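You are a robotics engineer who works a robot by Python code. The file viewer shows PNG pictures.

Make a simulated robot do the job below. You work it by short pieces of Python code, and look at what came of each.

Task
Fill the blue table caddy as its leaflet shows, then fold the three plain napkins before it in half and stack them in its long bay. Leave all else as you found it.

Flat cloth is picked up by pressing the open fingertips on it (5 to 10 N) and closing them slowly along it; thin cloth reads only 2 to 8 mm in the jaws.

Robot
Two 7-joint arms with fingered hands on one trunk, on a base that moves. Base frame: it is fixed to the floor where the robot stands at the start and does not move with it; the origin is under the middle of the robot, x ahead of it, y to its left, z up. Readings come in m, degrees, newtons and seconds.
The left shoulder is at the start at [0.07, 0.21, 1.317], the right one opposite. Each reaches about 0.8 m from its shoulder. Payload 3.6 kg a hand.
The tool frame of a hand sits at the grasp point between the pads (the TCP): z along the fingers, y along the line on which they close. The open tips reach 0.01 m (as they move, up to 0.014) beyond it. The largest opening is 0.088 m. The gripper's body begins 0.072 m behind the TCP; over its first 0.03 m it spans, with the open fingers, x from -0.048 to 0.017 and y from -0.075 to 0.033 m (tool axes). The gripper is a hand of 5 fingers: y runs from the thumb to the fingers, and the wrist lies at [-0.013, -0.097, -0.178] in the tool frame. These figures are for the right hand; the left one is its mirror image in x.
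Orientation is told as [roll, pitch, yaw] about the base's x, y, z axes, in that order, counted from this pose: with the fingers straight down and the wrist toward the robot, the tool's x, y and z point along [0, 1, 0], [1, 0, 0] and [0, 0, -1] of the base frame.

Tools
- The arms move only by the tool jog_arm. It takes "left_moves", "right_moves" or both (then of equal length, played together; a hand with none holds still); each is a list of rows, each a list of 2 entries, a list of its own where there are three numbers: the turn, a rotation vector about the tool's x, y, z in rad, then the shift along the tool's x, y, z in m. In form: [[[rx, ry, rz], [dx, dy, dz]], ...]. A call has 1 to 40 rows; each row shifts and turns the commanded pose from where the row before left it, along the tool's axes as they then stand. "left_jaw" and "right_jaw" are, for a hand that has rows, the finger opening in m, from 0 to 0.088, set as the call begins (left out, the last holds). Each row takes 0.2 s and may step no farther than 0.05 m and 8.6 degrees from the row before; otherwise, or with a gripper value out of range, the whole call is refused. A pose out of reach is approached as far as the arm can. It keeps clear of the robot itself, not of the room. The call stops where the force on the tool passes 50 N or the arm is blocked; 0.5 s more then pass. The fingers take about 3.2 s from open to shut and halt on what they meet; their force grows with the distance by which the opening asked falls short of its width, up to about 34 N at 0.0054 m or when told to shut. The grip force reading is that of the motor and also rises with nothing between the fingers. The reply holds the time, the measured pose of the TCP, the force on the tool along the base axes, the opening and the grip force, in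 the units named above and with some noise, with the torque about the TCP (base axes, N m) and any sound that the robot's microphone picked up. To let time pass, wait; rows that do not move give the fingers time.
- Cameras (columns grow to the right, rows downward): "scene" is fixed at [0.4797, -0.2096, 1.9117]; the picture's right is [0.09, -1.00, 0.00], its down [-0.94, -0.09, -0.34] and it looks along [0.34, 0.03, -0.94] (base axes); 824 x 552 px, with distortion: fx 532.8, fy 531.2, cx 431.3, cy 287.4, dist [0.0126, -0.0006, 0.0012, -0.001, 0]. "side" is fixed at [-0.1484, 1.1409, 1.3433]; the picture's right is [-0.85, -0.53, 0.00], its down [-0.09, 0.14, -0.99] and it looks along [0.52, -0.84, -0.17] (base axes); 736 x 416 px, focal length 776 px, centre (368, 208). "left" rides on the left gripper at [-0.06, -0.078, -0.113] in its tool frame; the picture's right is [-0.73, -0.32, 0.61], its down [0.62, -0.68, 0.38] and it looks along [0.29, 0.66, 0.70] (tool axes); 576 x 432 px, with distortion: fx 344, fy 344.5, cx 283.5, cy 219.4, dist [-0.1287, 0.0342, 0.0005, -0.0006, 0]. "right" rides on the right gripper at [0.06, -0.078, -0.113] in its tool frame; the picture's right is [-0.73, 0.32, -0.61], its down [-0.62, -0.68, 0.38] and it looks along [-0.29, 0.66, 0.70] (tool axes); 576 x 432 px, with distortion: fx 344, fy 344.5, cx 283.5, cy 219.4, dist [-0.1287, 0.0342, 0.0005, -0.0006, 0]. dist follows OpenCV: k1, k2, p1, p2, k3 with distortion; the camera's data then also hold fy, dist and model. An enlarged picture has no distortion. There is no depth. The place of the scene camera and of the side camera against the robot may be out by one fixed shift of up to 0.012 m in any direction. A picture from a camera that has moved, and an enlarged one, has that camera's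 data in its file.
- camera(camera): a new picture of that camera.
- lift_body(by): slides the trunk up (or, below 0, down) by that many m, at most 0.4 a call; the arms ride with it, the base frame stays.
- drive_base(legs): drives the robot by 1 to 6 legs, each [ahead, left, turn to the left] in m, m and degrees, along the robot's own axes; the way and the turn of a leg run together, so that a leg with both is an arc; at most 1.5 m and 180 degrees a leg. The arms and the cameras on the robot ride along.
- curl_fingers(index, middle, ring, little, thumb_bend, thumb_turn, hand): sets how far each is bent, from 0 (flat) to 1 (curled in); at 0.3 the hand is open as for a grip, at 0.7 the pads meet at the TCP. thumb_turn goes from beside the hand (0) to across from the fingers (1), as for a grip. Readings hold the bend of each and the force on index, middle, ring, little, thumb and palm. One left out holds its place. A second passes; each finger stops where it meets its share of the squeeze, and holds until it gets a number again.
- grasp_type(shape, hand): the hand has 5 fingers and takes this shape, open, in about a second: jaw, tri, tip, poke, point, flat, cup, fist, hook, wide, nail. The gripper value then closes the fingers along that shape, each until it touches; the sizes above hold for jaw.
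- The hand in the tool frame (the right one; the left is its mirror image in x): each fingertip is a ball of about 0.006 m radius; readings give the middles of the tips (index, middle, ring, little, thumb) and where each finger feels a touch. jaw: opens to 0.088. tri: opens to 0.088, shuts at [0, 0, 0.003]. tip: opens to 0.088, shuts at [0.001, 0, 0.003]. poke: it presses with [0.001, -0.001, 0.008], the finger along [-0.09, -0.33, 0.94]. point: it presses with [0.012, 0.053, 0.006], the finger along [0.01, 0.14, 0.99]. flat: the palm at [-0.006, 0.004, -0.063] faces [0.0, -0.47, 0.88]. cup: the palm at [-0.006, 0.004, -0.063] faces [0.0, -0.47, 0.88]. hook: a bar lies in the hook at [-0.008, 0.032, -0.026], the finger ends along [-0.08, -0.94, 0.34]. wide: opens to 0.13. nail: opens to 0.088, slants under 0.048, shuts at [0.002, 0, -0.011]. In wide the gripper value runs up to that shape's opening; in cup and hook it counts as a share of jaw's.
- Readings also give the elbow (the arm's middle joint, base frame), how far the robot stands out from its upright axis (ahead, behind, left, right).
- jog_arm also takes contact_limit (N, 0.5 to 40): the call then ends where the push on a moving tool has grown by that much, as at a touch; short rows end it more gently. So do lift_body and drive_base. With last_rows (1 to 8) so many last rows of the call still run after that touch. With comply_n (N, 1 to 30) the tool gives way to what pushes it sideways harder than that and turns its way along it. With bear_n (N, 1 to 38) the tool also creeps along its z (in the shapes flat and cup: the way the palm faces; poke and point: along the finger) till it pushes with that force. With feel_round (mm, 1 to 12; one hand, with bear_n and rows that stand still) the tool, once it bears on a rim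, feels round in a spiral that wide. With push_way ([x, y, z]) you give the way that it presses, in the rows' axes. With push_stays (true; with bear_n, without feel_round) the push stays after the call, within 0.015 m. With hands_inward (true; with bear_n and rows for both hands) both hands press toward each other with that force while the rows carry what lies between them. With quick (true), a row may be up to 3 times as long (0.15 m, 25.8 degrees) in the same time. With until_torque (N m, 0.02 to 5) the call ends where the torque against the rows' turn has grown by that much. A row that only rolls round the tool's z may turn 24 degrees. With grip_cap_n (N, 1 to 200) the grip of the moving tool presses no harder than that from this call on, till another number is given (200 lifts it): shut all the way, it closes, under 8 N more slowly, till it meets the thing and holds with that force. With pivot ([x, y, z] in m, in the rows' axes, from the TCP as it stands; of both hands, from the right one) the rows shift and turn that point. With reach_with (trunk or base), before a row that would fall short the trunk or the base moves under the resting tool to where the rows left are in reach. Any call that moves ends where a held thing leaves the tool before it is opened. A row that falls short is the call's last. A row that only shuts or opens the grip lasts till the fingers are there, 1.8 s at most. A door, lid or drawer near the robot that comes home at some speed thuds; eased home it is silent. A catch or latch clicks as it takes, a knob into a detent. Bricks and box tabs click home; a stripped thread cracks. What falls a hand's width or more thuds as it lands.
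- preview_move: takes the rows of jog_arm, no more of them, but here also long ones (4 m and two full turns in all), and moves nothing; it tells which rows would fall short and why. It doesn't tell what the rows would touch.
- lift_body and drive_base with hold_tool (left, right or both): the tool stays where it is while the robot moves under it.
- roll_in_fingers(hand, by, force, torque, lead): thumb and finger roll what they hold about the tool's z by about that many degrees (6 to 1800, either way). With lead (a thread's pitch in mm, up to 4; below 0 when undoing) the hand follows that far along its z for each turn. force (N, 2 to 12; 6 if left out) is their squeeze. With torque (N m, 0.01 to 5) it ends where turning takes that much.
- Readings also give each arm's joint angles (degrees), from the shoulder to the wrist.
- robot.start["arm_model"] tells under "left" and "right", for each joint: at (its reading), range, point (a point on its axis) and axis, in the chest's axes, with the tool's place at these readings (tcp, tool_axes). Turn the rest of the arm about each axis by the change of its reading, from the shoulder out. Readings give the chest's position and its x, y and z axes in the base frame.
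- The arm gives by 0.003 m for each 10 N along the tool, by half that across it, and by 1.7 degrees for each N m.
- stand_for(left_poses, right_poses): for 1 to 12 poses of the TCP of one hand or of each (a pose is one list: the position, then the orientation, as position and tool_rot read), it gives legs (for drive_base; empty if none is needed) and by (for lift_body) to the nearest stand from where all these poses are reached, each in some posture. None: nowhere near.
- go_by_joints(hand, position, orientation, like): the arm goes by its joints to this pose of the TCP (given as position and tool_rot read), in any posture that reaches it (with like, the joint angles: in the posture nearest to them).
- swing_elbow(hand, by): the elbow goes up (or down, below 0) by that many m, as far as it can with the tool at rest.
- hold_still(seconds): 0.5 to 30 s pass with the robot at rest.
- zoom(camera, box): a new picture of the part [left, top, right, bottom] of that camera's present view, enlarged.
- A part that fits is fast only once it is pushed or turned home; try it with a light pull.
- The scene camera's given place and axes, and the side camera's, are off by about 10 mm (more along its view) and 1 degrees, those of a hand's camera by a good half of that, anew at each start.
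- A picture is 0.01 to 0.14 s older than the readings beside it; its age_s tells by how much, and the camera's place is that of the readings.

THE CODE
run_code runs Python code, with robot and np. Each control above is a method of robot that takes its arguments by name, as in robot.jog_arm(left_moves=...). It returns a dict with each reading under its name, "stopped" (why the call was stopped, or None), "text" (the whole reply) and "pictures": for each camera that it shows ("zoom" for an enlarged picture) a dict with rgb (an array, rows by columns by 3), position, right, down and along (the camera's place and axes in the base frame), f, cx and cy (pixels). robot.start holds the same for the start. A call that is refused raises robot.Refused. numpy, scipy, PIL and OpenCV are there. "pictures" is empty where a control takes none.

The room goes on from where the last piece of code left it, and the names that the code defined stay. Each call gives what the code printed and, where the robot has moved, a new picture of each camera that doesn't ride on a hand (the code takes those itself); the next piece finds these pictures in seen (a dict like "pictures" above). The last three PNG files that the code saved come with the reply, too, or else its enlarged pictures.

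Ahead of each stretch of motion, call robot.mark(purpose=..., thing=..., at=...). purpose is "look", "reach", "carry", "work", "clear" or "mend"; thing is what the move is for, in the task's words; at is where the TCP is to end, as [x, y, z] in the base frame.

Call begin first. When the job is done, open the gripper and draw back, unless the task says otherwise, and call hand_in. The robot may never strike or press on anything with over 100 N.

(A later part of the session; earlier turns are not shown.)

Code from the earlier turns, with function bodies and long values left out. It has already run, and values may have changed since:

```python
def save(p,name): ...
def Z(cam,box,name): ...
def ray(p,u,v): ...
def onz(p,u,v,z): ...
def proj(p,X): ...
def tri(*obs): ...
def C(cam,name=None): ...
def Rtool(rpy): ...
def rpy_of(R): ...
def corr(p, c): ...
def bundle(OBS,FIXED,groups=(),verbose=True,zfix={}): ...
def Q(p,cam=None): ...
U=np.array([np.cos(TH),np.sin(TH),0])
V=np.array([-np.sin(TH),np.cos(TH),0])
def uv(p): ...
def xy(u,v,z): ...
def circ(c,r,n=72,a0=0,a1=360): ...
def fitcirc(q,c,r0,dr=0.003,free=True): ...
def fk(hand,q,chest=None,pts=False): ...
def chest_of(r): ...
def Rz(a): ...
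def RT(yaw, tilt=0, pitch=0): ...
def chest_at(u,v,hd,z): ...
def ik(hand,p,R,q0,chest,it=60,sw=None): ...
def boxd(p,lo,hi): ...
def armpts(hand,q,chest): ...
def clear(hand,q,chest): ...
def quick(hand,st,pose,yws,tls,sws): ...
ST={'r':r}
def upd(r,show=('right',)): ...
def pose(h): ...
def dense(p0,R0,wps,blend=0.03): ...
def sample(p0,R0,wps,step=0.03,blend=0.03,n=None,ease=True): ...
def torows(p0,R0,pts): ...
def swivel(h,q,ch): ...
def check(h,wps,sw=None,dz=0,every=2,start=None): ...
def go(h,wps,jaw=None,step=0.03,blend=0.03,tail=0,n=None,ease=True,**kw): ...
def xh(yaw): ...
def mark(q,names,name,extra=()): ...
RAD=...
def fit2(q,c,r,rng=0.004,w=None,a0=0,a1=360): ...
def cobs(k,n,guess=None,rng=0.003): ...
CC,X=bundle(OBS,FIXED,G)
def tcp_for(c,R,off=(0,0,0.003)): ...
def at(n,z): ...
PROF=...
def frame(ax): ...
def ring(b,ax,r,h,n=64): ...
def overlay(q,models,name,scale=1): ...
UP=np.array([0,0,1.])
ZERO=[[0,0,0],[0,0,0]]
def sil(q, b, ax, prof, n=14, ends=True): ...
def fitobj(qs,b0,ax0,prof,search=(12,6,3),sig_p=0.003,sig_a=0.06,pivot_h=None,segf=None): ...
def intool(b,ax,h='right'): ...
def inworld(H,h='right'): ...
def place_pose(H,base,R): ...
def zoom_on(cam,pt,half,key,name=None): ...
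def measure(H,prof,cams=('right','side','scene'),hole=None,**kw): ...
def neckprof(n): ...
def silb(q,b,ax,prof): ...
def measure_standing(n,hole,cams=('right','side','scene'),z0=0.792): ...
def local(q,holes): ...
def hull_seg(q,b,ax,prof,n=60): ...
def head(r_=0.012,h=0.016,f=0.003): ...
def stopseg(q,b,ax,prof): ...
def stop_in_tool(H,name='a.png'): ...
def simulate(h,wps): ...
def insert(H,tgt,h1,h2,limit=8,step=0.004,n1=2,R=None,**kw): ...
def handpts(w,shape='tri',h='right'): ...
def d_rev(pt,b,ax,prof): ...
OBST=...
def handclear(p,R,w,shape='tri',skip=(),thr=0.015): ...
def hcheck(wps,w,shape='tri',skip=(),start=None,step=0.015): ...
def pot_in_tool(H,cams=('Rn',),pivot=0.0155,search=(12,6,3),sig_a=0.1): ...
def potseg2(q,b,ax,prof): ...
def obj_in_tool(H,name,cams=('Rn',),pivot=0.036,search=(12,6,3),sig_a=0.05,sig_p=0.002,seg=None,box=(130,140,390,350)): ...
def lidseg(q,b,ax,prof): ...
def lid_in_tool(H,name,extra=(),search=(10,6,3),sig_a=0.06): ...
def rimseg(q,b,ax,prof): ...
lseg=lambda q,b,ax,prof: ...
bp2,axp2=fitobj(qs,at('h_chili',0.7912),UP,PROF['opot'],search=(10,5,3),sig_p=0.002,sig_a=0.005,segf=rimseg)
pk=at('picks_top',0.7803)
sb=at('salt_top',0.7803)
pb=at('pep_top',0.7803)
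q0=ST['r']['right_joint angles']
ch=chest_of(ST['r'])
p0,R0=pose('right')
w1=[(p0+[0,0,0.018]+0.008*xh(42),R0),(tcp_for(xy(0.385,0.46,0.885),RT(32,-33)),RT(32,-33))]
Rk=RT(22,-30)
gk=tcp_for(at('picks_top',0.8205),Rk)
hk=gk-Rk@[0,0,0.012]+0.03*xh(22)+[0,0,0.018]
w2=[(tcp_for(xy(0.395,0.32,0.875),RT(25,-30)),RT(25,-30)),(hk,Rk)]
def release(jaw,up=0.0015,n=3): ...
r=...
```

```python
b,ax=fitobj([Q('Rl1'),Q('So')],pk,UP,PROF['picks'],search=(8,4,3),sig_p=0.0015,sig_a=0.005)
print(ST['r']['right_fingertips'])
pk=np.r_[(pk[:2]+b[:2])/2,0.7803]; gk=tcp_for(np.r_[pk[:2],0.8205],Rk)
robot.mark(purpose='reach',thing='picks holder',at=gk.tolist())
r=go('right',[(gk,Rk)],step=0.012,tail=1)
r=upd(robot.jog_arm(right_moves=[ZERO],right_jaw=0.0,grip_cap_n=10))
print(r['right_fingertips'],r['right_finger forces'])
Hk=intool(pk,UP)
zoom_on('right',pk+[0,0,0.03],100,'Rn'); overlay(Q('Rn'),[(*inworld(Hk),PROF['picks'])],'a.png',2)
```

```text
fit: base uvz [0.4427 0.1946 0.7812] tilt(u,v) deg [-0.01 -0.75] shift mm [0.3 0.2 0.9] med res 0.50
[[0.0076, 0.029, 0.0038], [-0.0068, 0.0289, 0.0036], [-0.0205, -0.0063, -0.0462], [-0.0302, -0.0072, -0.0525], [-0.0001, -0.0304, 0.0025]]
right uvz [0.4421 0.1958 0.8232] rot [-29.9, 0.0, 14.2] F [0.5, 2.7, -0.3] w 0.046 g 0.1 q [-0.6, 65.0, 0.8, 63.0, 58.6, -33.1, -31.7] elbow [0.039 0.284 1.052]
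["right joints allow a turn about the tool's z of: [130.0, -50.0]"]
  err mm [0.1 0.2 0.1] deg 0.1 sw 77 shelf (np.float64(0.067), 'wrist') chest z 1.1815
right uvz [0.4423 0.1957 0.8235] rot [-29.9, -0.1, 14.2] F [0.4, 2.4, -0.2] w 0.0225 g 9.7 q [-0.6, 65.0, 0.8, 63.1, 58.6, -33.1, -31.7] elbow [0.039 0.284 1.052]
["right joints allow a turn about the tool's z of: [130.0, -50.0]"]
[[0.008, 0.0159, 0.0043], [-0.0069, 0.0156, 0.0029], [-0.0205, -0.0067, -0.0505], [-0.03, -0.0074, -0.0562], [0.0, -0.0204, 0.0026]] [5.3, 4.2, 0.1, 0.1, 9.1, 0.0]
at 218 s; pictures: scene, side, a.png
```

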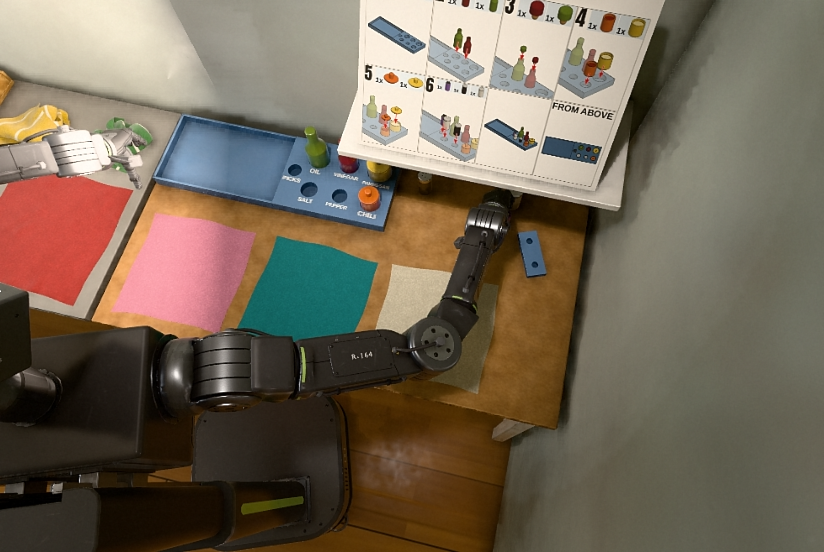

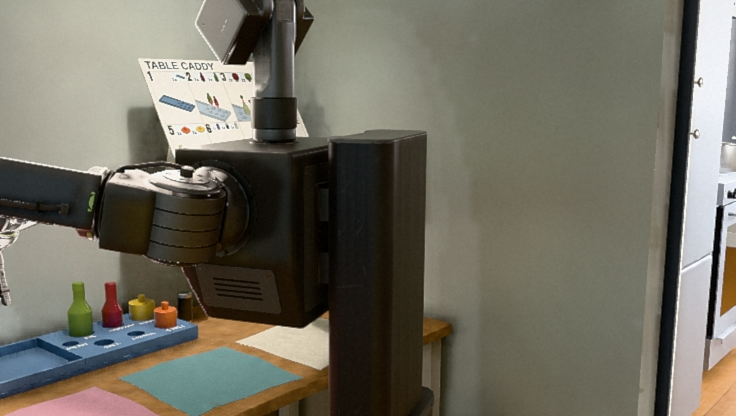

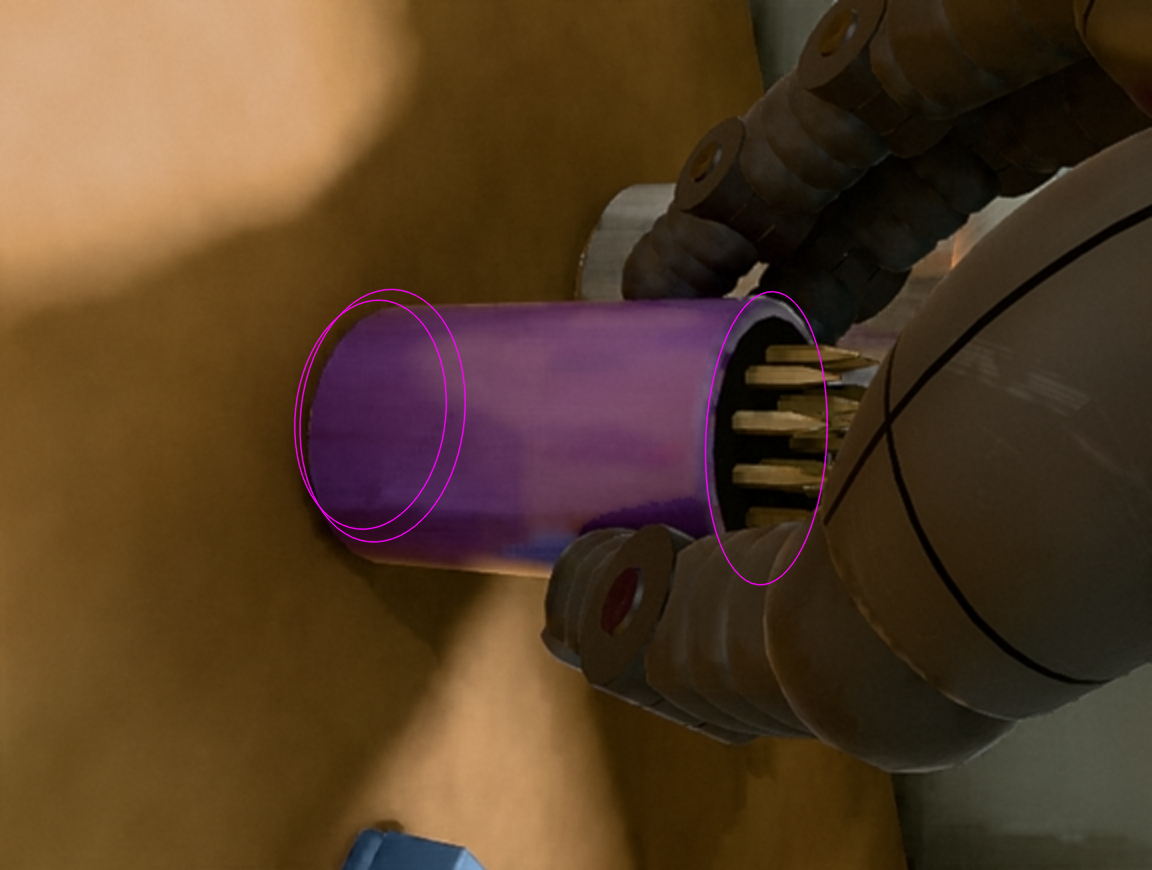

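```python
b,ax=fitobj([Q('Rn')],*inworld(Hk),PROF['picks'],search=(12,6,3),sig_p=0.0015,sig_a=0.05,pivot_h=0.04,segf=lambda q,b,ax,prof:sil(q,b,ax,[prof[0],prof[1],(0.0148,0.03)],ends=True)[:3]+sil(q,b,ax,prof)[3:])
overlay(Q('Rn'),[(b,ax,PROF['picks'])],'a.png',2)
Hk2=intool(b,ax); print(Hk,Hk2)
p0,R0=pose('right')
Rq=RT(55,-30); ph,Rh=place_pose(Hk2,at('h_picks',0.812+0.014),Rq)
wps=[(p0+[0,0,0.025]-0.006*U,R0),(xy(0.385,0.30,0.872),RT(22,-30)),(xy(0.35,0.48,0.878),RT(35,-30)),(xy(0.375,0.63,0.878),RT(50,-30)),(ph+[0,0,0.004]-0.025*U,Rh),(ph,Rh)]
check('right',wps,every=3); hcheck(wps,0.023,'tri',skip=('picks',),step=0.03)
```

```text
fit: base uvz [0.4427 0.1918 0.7802] tilt(u,v) deg [1.42 1.09] shift mm [ 0.9 -1.8 -0.2] med res 0.57
(array([ 0.0203, -0.0004,  0.0382]), array([-0.4985,  0.0017, -0.8669])) (array([ 0.0183, -0.0011,  0.0395]), array([-0.491 ,  0.0318, -0.8706]))
0 [0.44  0.196 0.832] e0.000 [ -2.  66.   2.  64.  59. -34. -31.] sw77 {'shelf': (0.06, 'wrist'), 'wall': (0.146, 'flange')}
3 [0.409 0.252 0.861] e0.000 [-23.  68.  17.  87.  45. -41.  -8.] sw82 {'shelf': (0.043, 'wrist'), 'wall': (0.177, 'flange')}
6 [0.378 0.334 0.873] e0.000 [-27.  64.  20. 106.  33. -52.   3.] sw77 {'shelf': (0.054, 'wrist'), 'wall': (0.206, 'elbow')}
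9 [0.361 0.422 0.876] e0.000 [-19.  64.   8. 117.  27. -59.   9.] sw75 {'shelf': (0.068, 'wrist'), 'wall': (0.215, 'elbow')}
12 [0.355 0.51  0.878] e0.000 [ -2.  59. -10. 121.  22. -66.   9.] sw67 {'shelf': (0.073, 'wrist'), 'wall': (0.235, 'flange')}
15 [0.37  0.598 0.878] e0.000 [ 15.  48. -23. 117.  20. -70.   1.] sw56 {'shelf': (0.079, 'wrist'), 'wall': (0.22, 'flange')}
18 [0.407 0.678 0.875] e0.000 [ 27.  37. -31. 105.  20. -68.  -6.] sw48 {'shelf': (0.103, 'fore'), 'wall': (0.182, 'flange')}
21 [0.452 0.706 0.869] e0.000 [ 35.  31. -34.  92.  21. -63. -11.] sw46 {'shelf': (0.101, 'fore'), 'wall': (0.138, 'flange')}
every row is in reach
right fingertips at the last pose, as now bent (base frame): [[1.145, 0.197, 0.862], [1.154, 0.188, 0.87], [1.127, 0.18, 0.923], [1.131, 0.176, 0.932], [1.125, 0.166, 0.867]]
[0.434 0.201 0.848] {}
[0.422 0.226 0.855] {}
[0.409 0.252 0.861] {}
[0.396 0.278 0.867] {}
[0.384 0.305 0.872] {}
[0.378 0.334 0.873] {}
[0.373 0.363 0.874] {}
[0.367 0.393 0.875] {}
[0.361 0.422 0.876] {}
[0.356 0.451 0.877] {}
[0.351 0.481 0.878] {}
[0.355 0.51  0.878] {}
[0.36  0.54  0.878] {}
[0.365 0.569 0.878] {}
[0.37  0.598 0.878] {}
[0.376 0.627 0.878] {}
[0.391 0.653 0.877] {}
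[0.407 0.678 0.875] {}
[0.425 0.701 0.873] {}
[0.452 0.706 0.869] {}
at 218 s; pictures: scene, side, a.png
```

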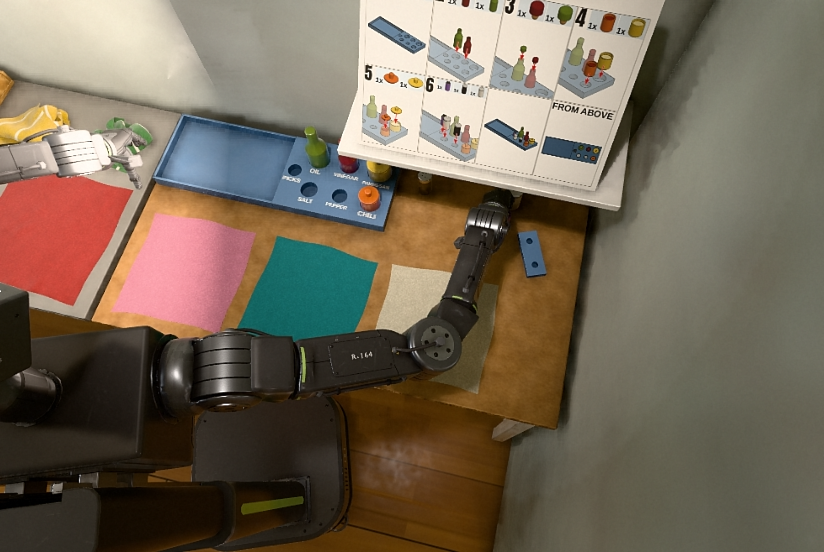

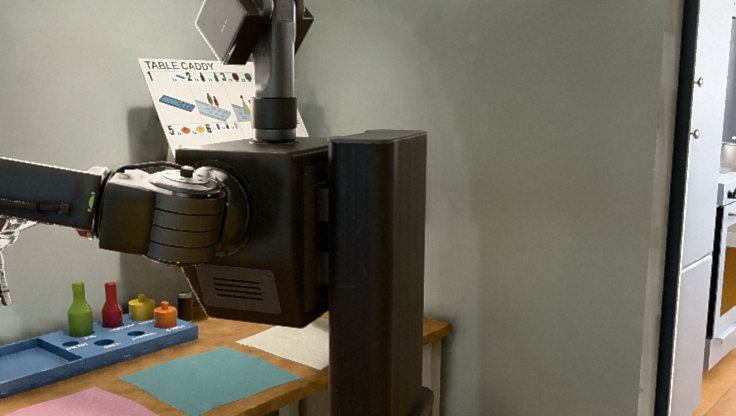

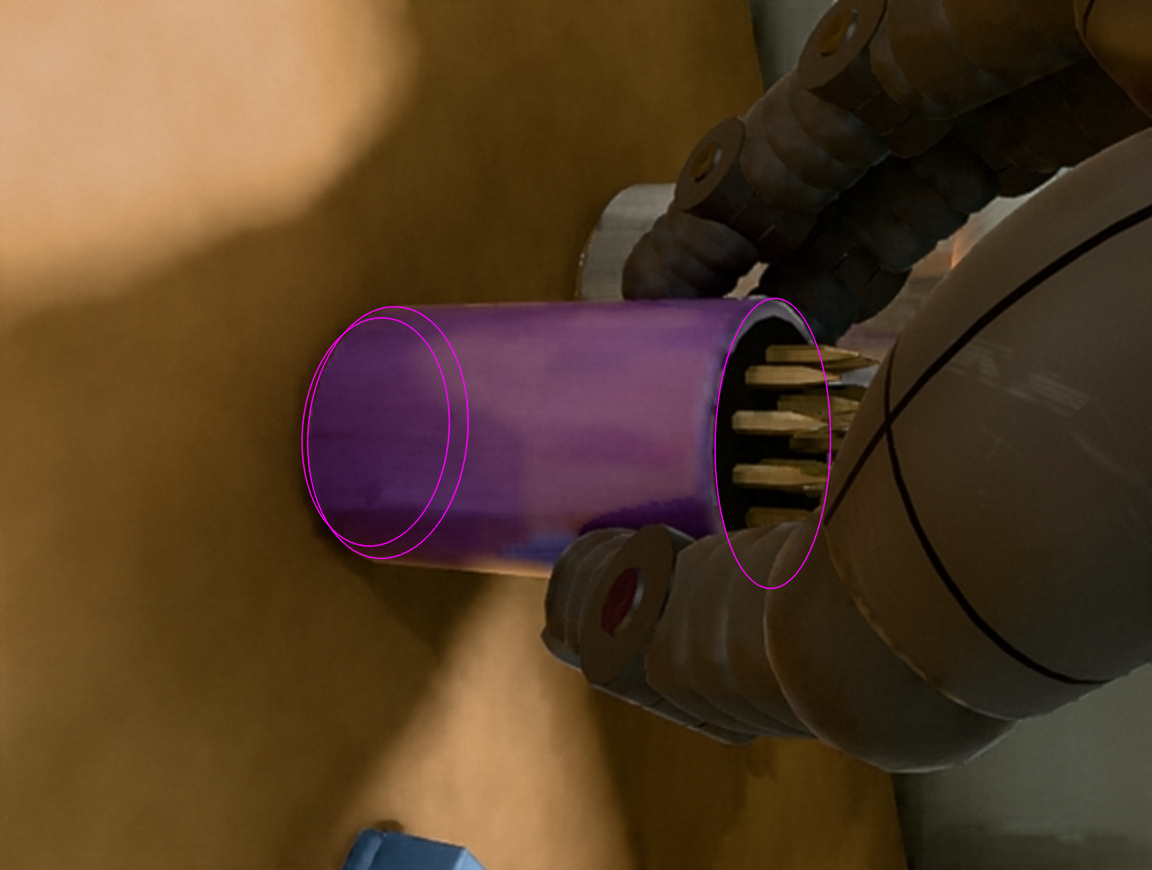

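```python
robot.mark(purpose='carry',thing='picks holder',at=ph.tolist())
r=go('right',wps,step=0.024,blend=0.04,tail=1)
print(r['right_fingertips'],r['right_finger forces'])
def cylseg(q,b,ax,prof): 
    s=sil(q,b,ax,[prof[0],prof[1],(prof[1][0],0.03)],ends=True); return s[:3]
def hover_meas(H,name,hole,cams=('Rn','Dm')):
    b0,ax0=inworld(H); zoom_on('right',b0+0.012*ax0,110,'Rn'); zoom_on('side',b0+0.02*ax0,28,'Dm')
    if 'Sm' in cams: zoom_on('scene',b0+0.02*ax0,42,'Sm')
    qs=[Q(k) for k in cams]
    b,ax=fitobj(qs,b0,ax0,PROF[name],search=(12,6,3),sig_p=0.002,sig_a=0.06,pivot_h=0.04,segf=cylseg)
    for q,nm,k in zip(qs,'abc',cams): overlay(q,[(b,ax,PROF[name]),(X[hole],UP,[(RAD[hole],0)])],nm+'.png',2 if k=='Rn' else 1)
    for q in qs[:2]: local(q,[hole])
    return intool(b,ax)
Hk3=hover_meas(Hk2,'picks','h_picks')
```

```text
right uvz [0.4524 0.7064 0.869 ] rot [-29.3, -1.8, 47.0] F [-0.3, 2.3, -0.4] w 0.0222 g 10.0 q [33.8, 30.4, -32.0, 92.1, 20.6, -63.5, -12.4] elbow [0.129 0.462 0.97 ]
["right joints allow a turn about the tool's z of: [100.0, -100.0]"]
  err mm [ 0.9  0.4 -0.4] deg 0.3 sw 44 shelf (np.float64(0.104), 'fore') chest z 1.1823
[[0.0073, 0.0161, 0.0043], [-0.0083, 0.016, 0.0029], [-0.0217, -0.0035, -0.0549], [-0.0314, -0.0038, -0.0594], [0.0, -0.0204, 0.0026]] [6.0, 3.7, 0.0, 0.0, 9.6, 0.0]
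fit: base uvz [0.4572 0.7037 0.8259] tilt(u,v) deg [-6.82  1.14] shift mm [-2.9  0.2 -0. ] med res 0.52
h_picks [-0.2 -1.1  0. ] r 0.0163 2.04
h_picks [-0.2 -0.1  0. ] r 0.0162 2.17
at 225 s; pictures: scene, side, a.png, b.png
```

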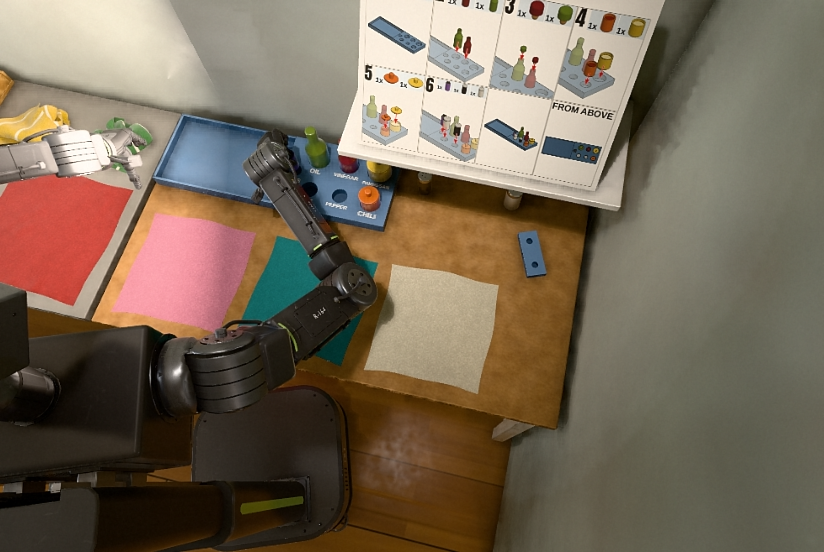

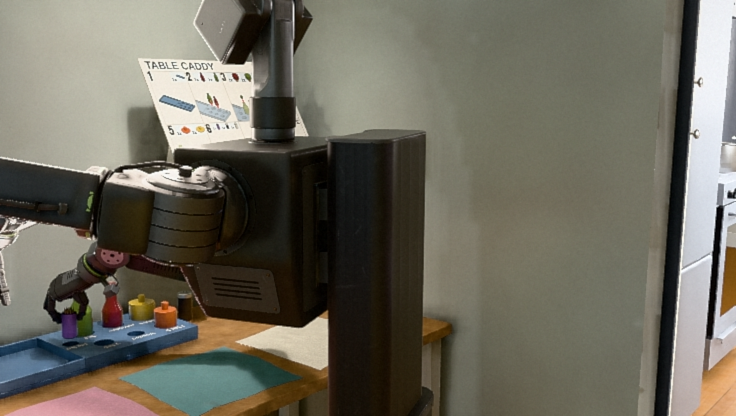

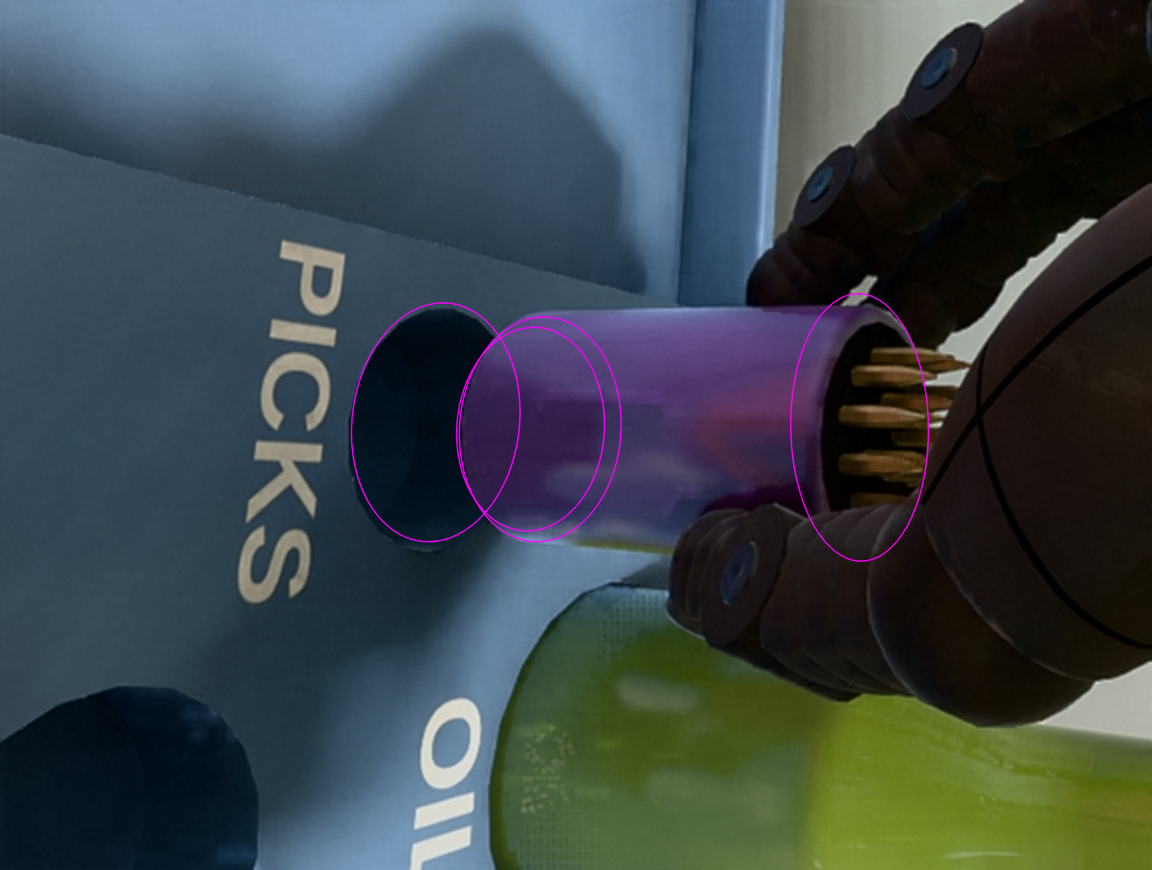

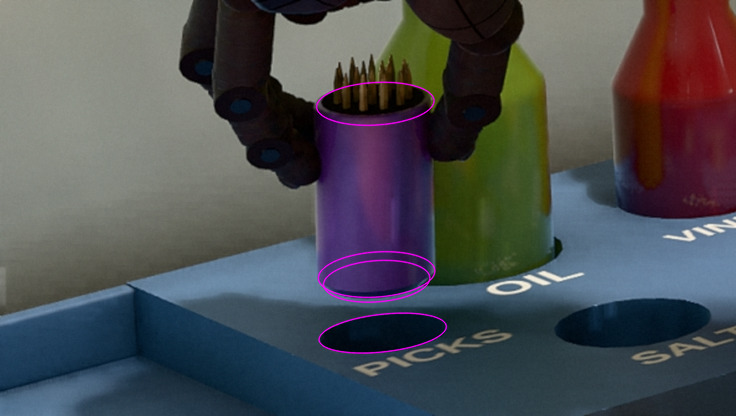

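```python
def pickseg(q,b,ax,prof):
    cam=np.array(q['position']); e1,e2,e3=frame(ax); d=cam-b; dp=d-(d@e3)*e3; a=dp/np.linalg.norm(dp); c=np.cross(e3,a)
    an=np.linspace(-1.5,1.5,40) if q['rgb'].shape[1]>700 else np.linspace(-0.9,0.9,30)
    return cylseg(q,b,ax,prof)+[b+0.0525*e3+0.0126*(np.cos(an)[:,None]*a+np.sin(an)[:,None]*c)]
PROF['picks']=[(0.0128,0),(0.0148,0.003),(0.0148,0.0525)]
qs=[Q('Rn'),Q('Dm')]
b,ax=fitobj(qs,*inworld(Hk2),PROF['picks'],search=(8,5,3),sig_p=0.0008,sig_a=0.03,pivot_h=0.04,segf=pickseg)
for q,nm,s in zip(qs,'ab',(2,1)): overlay(q,[(b,ax,PROF['picks']+[(0.0126,0.0525)])],nm+'.png',s)
```

```text
fit: base uvz [0.4558 0.7042 0.8252] tilt(u,v) deg [-2.5  -0.53] shift mm [-1.4 -0.6 -0.4] med res 0.39
at 225 s; pictures: a.png, b.png
```

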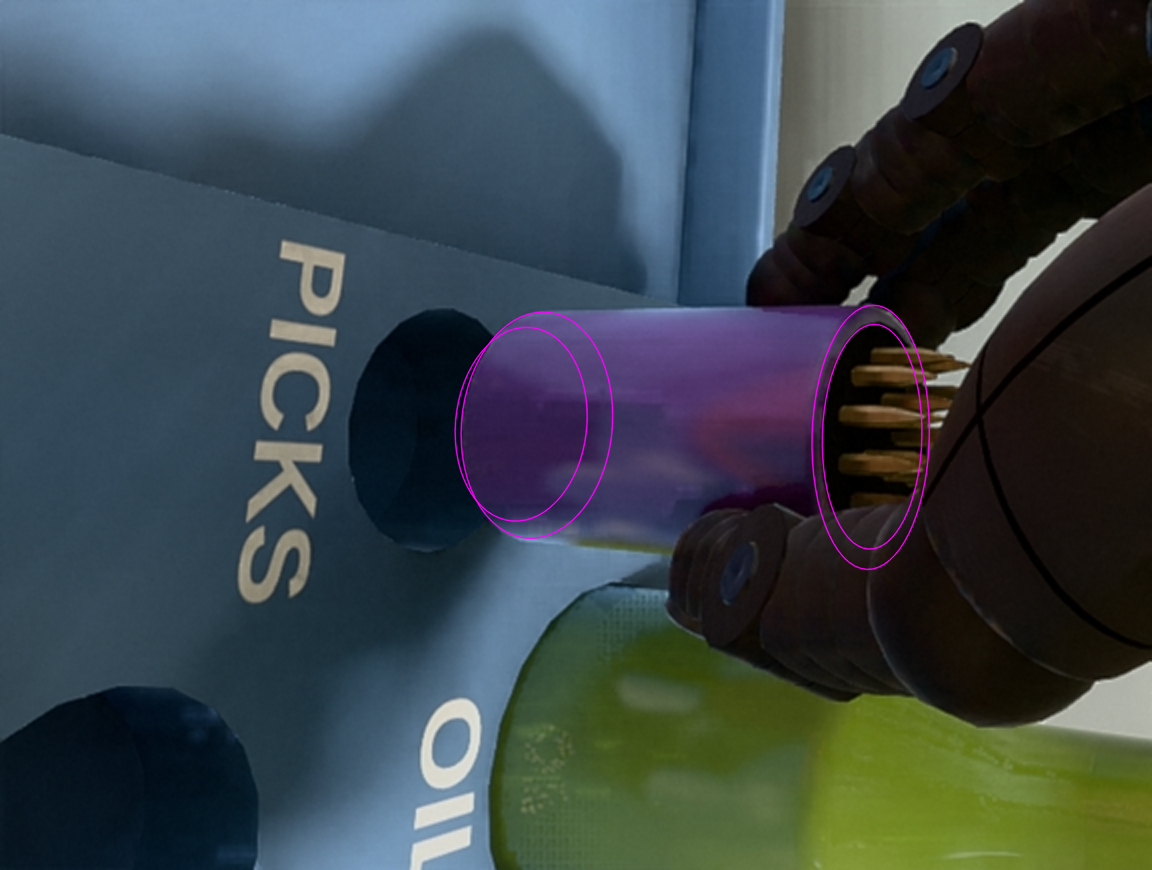

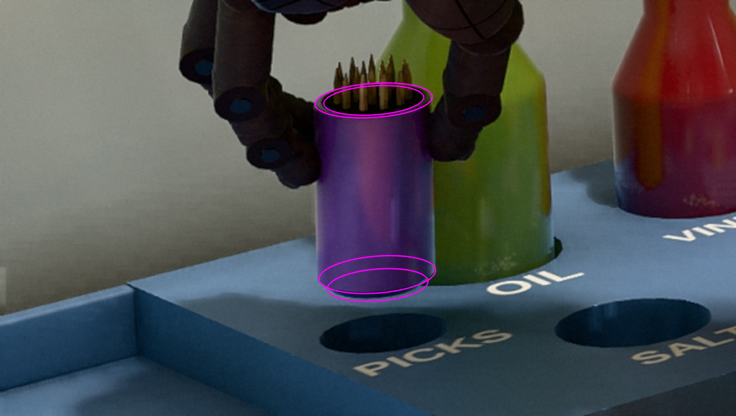

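```python
ax2=UP+np.radians(-1.8)*U+np.radians(-0.4)*V; ax2/=np.linalg.norm(ax2)
Hk3=intool(xy(0.4555,0.7042,0.8256),ax2); tk=xy(0.4543,0.7036,0.7915)
robot.mark(purpose='carry',thing='picks holder',at=place_pose(Hk3,tk,pose('right')[1])[0].tolist())
r=insert(Hk3,tk,0.024,-0.002,limit=5,step=0.004,n1=2)
print(r['right_fingertips'],r['right_finger forces'])
b0,ax0=inworld(Hk3)
zoom_on('right',b0+[0,0,0.03],105,'Rn','a.png'); zoom_on('side',b0+[0,0,0.035],24,'Dm','b.png')
```

```text
right uvz [0.4533 0.7056 0.8343] rot [-28.2, -0.6, 47.0] F [1.4, 2.7, 3.2] w 0.0225 g 10.2 q [32.6, 29.2, -32.9, 87.1, 20.3, -59.4, -13.2] elbow [0.124 0.466 0.964]
["right joints allow a turn about the tool's z of: [110.0, -90.0]"]
held base - target mm [ 0.9 -0.4 -0.7]
[[0.0073, 0.0161, 0.0043], [-0.0083, 0.016, 0.0029], [-0.0217, -0.0035, -0.0549], [-0.0314, -0.0038, -0.0594], [-0.001, -0.0197, 0.0018]] [6.3, 4.6, 0.0, 0.0, 9.8, 0.1]
at 227 s; pictures: scene, side, a.png, b.png
```

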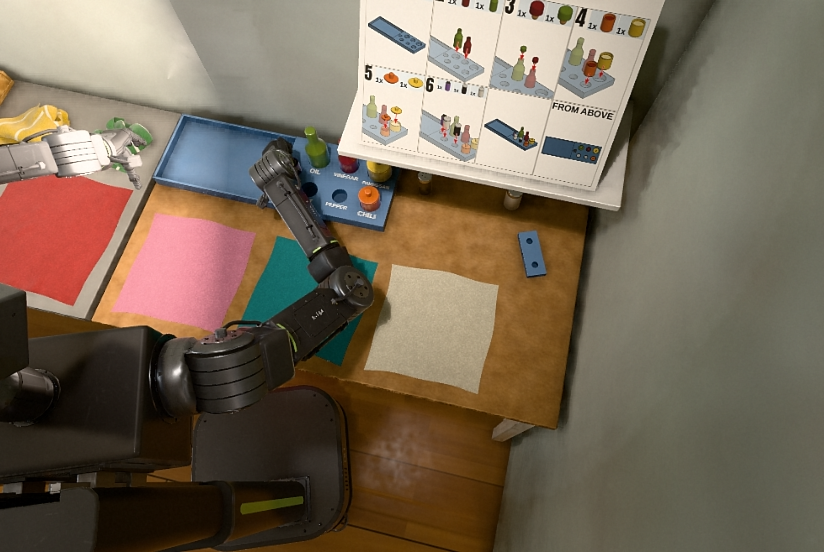

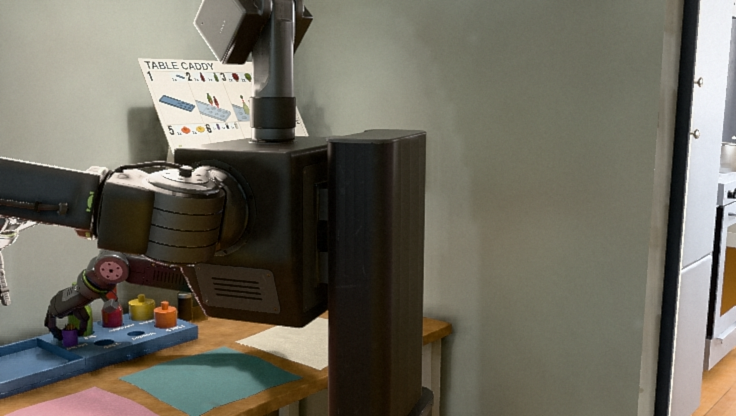

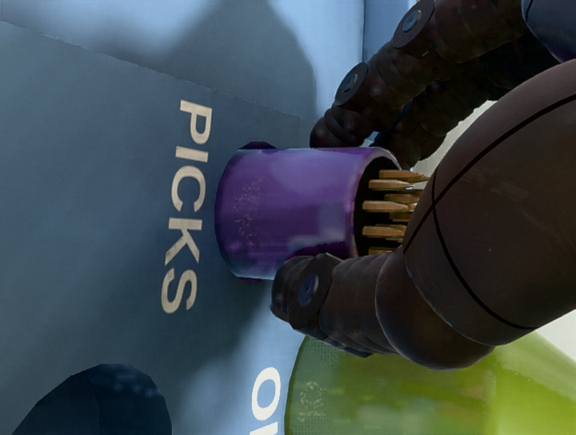

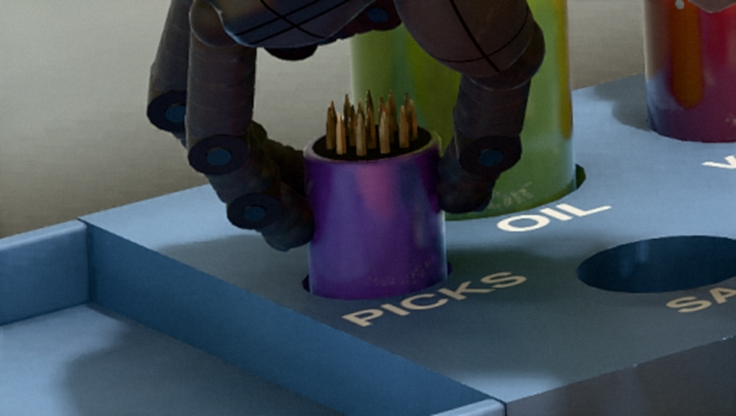

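```python
OBST['picks']=(tk,UP,[(0.015,0),(0.015,0.066)])
PROF['pep']=[(0.0148,0),(0.0168,0.003),(0.0168,0.065),(0.014,0.068)]; PROF['salt']=[(0.0168,0),(0.0188,0.003),(0.0188,0.065),(0.016,0.068)]
zoom_on('scene',pb+[0,0,0.03],42,'So'); zoom_on('side',pb+[0,0,0.035],24,'Do')
overlay(Q('So'),[(pb,UP,PROF['pep'])],'a.png'); overlay(Q('Do'),[(pb,UP,PROF['pep'])],'b.png')
q0=ST['r']['right_joint angles']; ch=chest_of(ST['r'])
for yaw in (15,30,45):
    for tilt in (-25,-35):
        R=RT(yaw,tilt); g=tcp_for(at('pep_top',0.830),R); q,e=ik('right',g,R,[-5,57,0,90,24,-40,-4],ch)
        print(yaw,tilt,'e%.4f'%e,q.round(),'sw%.0f'%swivel('right',q,ch),clear('right',q,ch)['shelf'],handclear(g,R,0.05,'tri',skip=('pep',),thr=0.025))
print()
for yaw in (30,45,60,75):
    for tilt in (-25,-35):
        R=RT(yaw,tilt); g=tcp_for(at('h_pep',0.842),R); q,e=ik('right',g,R,q0,ch)
        print(yaw,tilt,'e%.4f'%e,q.round(),'sw%.0f'%swivel('right',q,ch),handclear(g,R,0.05,'tri',skip=('pep',),thr=0.025))
```

```text
15 -25 e0.0000 [ 22.  47. -11.  75.  23. -58.  -0.] sw52 (np.float64(0.052), 'wrist') {}
15 -35 e0.0001 [ 21.  44. -11.  78.   9. -59.   1.] sw50 (np.float64(0.066), 'wrist') {'opot': (22, 'cam')}
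30 -25 e0.0000 [ 21.  54. -16.  75.  41. -48. -15.] sw63 (np.float64(0.052), 'wrist') {}
30 -35 e0.0000 [ 17.  52. -14.  80.  25. -48. -10.] sw61 (np.float64(0.066), 'wrist') {}
45 -25 e0.0000 [ 23.  60. -23.  71.  65. -40. -40.] sw72 (np.float64(0.052), 'wrist') {}
45 -35 e0.0000 [ 18.  61. -22.  78.  47. -35. -28.] sw74 (np.float64(0.066), 'wrist') {}

30 -25 e0.0000 [ 18.  39. -21. 103.  13. -73.   8.] sw48 {'caddy': (21, 'index')}
30 -35 e0.0000 [ 19.  38. -25. 104.   2. -75.   8.] sw47 {'caddy': (20, 'index')}
45 -25 e0.0000 [ 17.  46. -21. 104.  27. -62.  -5.] sw55 {'caddy': (21, 'index')}
45 -35 e0.0000 [ 16.  45. -25. 106.  13. -63.  -2.] sw55 {'caddy': (20, 'index')}
60 -25 e0.0000 [ 17.  52. -23. 101.  43. -53. -22.] sw62 {'caddy': (21, 'index'), 'opot': (22, 'thumb')}
60 -35 e0.0001 [ 14.  52. -25. 106.  28. -50. -16.] sw63 {'caddy': (20, 'index'), 'opot': (22, 'thumb')}
75 -25 e0.0000 [ 21.  57. -27.  97.  64. -47. -45.] sw68 {'caddy': (21, 'index'), 'opot': (17, 'thumb')}
75 -35 e0.0000 [ 16.  59. -29. 102.  50. -39. -37.] sw72 {'caddy': (20, 'index'), 'opot': (17, 'thumb')}
at 227 s; pictures: a.png, b.png
```

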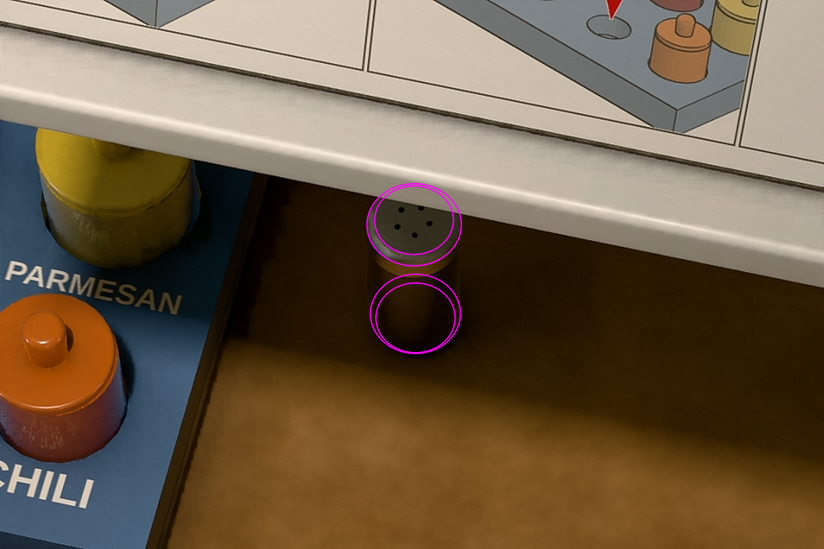

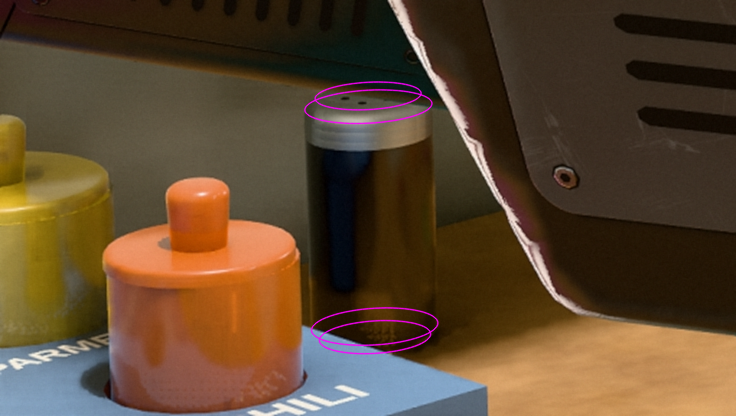

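```python
PROF['pep']=[(0.0148,0),(0.0168,0.003),(0.0168,0.0635),(0.014,0.0665)]; PROF['salt']=[(0.0168,0),(0.0188,0.003),(0.0188,0.0635),(0.016,0.0665)]
p0,R0=pose('right')
Rpp=RT(33,-30); gp=tcp_for(at('pep_top',0.828),Rpp); hp=gp+0.028*xh(33)+[0,0,0.034]
wps=[(p0+0.03*xh(55)+[0,0,0.035],RT(55,-30)),(xy(0.385,0.66,0.888),RT(48,-30)),(xy(0.385,0.52,0.893),RT(38,-30)),(xy(0.435,0.44,0.885),Rpp),(hp,Rpp)]
check('right',wps+[(gp,Rpp)],every=3); hcheck(wps+[(gp,Rpp)],0.05,'tri',step=0.015)
```

```text
0 [0.449 0.709 0.841] e0.000 [ 33.  29. -33.  88.  20. -61. -13.] sw44 {'shelf': (0.12, 'fore'), 'wall': (0.138, 'flange')}
3 [0.407 0.692 0.879] e0.000 [ 29.  33. -31. 104.  16. -72.  -6.] sw44 {'shelf': (0.114, 'fore'), 'wall': (0.182, 'flange')}
6 [0.385 0.615 0.89 ] e0.000 [ 19.  43. -23. 114.  18. -75.  -1.] sw50 {'shelf': (0.076, 'wrist'), 'wall': (0.205, 'flange')}
9 [0.385 0.529 0.893] e0.000 [  9.  53. -13. 116.  24. -70.   2.] sw59 {'shelf': (0.041, 'wrist'), 'wall': (0.205, 'flange')}
12 [0.425 0.456 0.887] e0.000 [  7.  58.  -8. 105.  30. -62.  -2.] sw64 {'shelf': (0.015, 'wrist'), 'wall': (0.164, 'flange')}
15 [0.481 0.409 0.853] e0.000 [ 17.  54. -12.  84.  34. -51. -14.] sw61 {'shelf': (0.038, 'wrist'), 'wall': (0.108, 'flange')}
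17 [0.491 0.394 0.831] e0.000 [ 18.  53. -14.  77.  36. -46. -18.] sw61 {'shelf': (0.06, 'wrist'), 'wall': (0.099, 'flange')}
every row is in reach
right fingertips at the last pose, as now bent (base frame): [[1.147, -0.123, 0.823], [1.152, -0.134, 0.831], [1.127, -0.126, 0.888], [1.129, -0.132, 0.896], [1.117, -0.143, 0.829]]
[0.446 0.711 0.845] {'picks': (11, 'thumb')}
[0.438 0.717 0.857] {'picks': (14, 'middle')}
[0.43  0.719 0.866] {}
[0.422 0.713 0.872] {}
[0.414 0.701 0.876] {}
[0.406 0.689 0.879] {}
[0.397 0.678 0.883] {}
[0.39  0.666 0.886] {}
[0.386 0.653 0.888] {}
[0.385 0.638 0.889] {}
[0.385 0.624 0.889] {}
[0.385 0.609 0.89 ] {}
[0.385 0.594 0.89 ] {}
[0.385 0.58  0.891] {}
[0.385 0.565 0.891] {}
[0.385 0.55  0.892] {}
[0.385 0.536 0.892] {}
[0.387 0.522 0.893] {}
[0.392 0.509 0.892] {}
[0.4   0.496 0.891] {}
[0.408 0.484 0.889] {}
[0.415 0.471 0.888] {}
[0.423 0.459 0.887] {}
[0.431 0.447 0.885] {}
[0.441 0.437 0.882] {}
[0.452 0.43  0.876] {}
[0.464 0.424 0.87 ] {}
[0.474 0.417 0.863] {}
[0.48  0.409 0.853] {'pep': (12, 'middle')}
[0.486 0.401 0.842] {'pep': (8, 'middle')}
[0.491 0.394 0.831] {'pep': (8, 'thumb')}
at 227 s; pictures: scene, side
```

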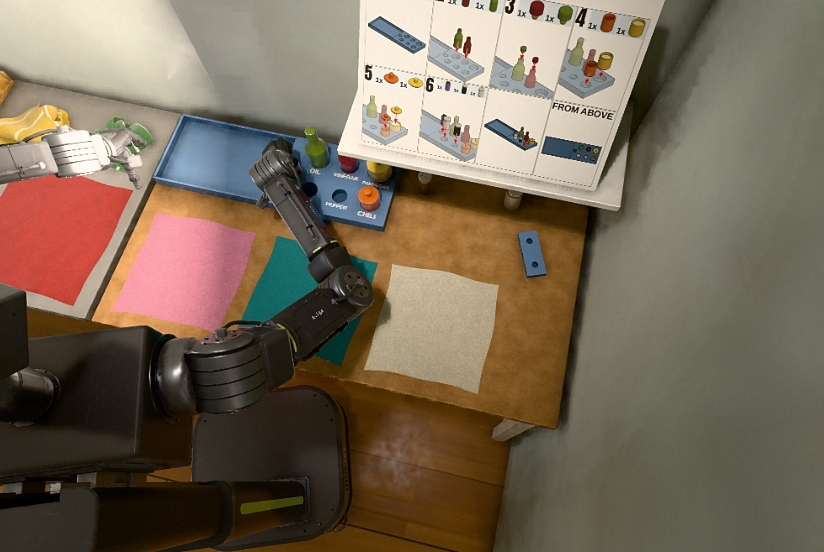

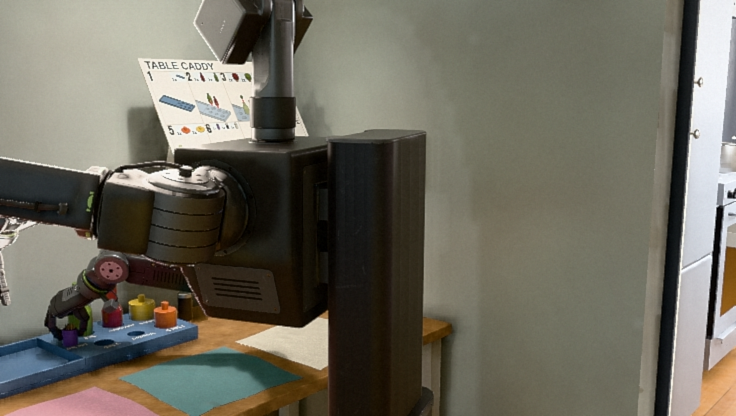

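```python
wps=[(p0+0.03*xh(55)+[0,0,0.035],RT(55,-30)),(xy(0.385,0.66,0.888),RT(50,-30)),(xy(0.375,0.50,0.892),RT(40,-30)),(xy(0.425,0.43,0.879),Rpp),(hp,Rpp)]
print(simulate('right',wps)); 
print([ (uv(p).round(3).tolist(),c) for p,R in sample(p0,R0,wps,0.01) for c in [handclear(p,R,0.05,'tri',thr=0.014)] if c])
robot.mark(purpose='clear',thing='picks holder',at=wps[0][0].tolist())
r=release(0.05,0.001,n=4)
robot.mark(purpose='reach',thing='pepper shaker',at=hp.tolist())
r=go('right',wps,step=0.026,blend=0.03,tail=1)
zoom_on('right',pb+[0,0,0.03],100,'Rl1'); zoom_on('side',tk+[0,0,0.04],30,'Dm','c.png')
overlay(Q('Rl1'),[(pb,UP,PROF['pep'])],'a.png',2)
```

```text
(np.float64(0.02), np.float64(62.193223576998555), np.float64(8.109796111633466e-05), array([ 16.,  56., -13.,  87.,  34., -53., -11.]))
[([0.452, 0.707, 0.837], {'picks': (9, 'thumb'), 'caddy': (13, 'index')}), ([0.448, 0.709, 0.842], {'picks': (10, 'thumb')}), ([0.443, 0.713, 0.849], {'picks': (12, 'middle')}), ([0.382, 0.49, 0.89], {'opot': (14, 'index')}), ([0.388, 0.482, 0.889], {'opot': (12, 'index')}), ([0.393, 0.474, 0.887], {'opot': (10, 'index')}), ([0.399, 0.466, 0.886], {'opot': (12, 'index')})]
right uvz [0.4534 0.7052 0.8332] rot [-28.2, -0.5, 47.0] F [0.1, 2.2, -0.1] w 0.0498 g 0.1 q [32.5, 29.2, -32.9, 87.0, 20.3, -59.4, -13.2] elbow [0.123 0.466 0.963]
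["right joints allow a turn about the tool's z of: [110.0, -90.0]"]
right uvz [0.476  0.4172 0.8653] rot [-30.1, 0.1, 25.4] F [0.3, 2.7, -0.2] w 0.05 g 0.1 q [15.7, 55.4, -11.7, 88.2, 33.5, -53.9, -11.4] elbow [0.075 0.327 1.018]
["right joints allow a turn about the tool's z of: [160.0, -80.0]"]
  err mm [0.6 0.1 0.7] deg 0.2 sw 62 shelf (np.float64(0.025), 'wrist') chest z 1.1823
at 233 s; pictures: scene, side, c.png, a.png
```

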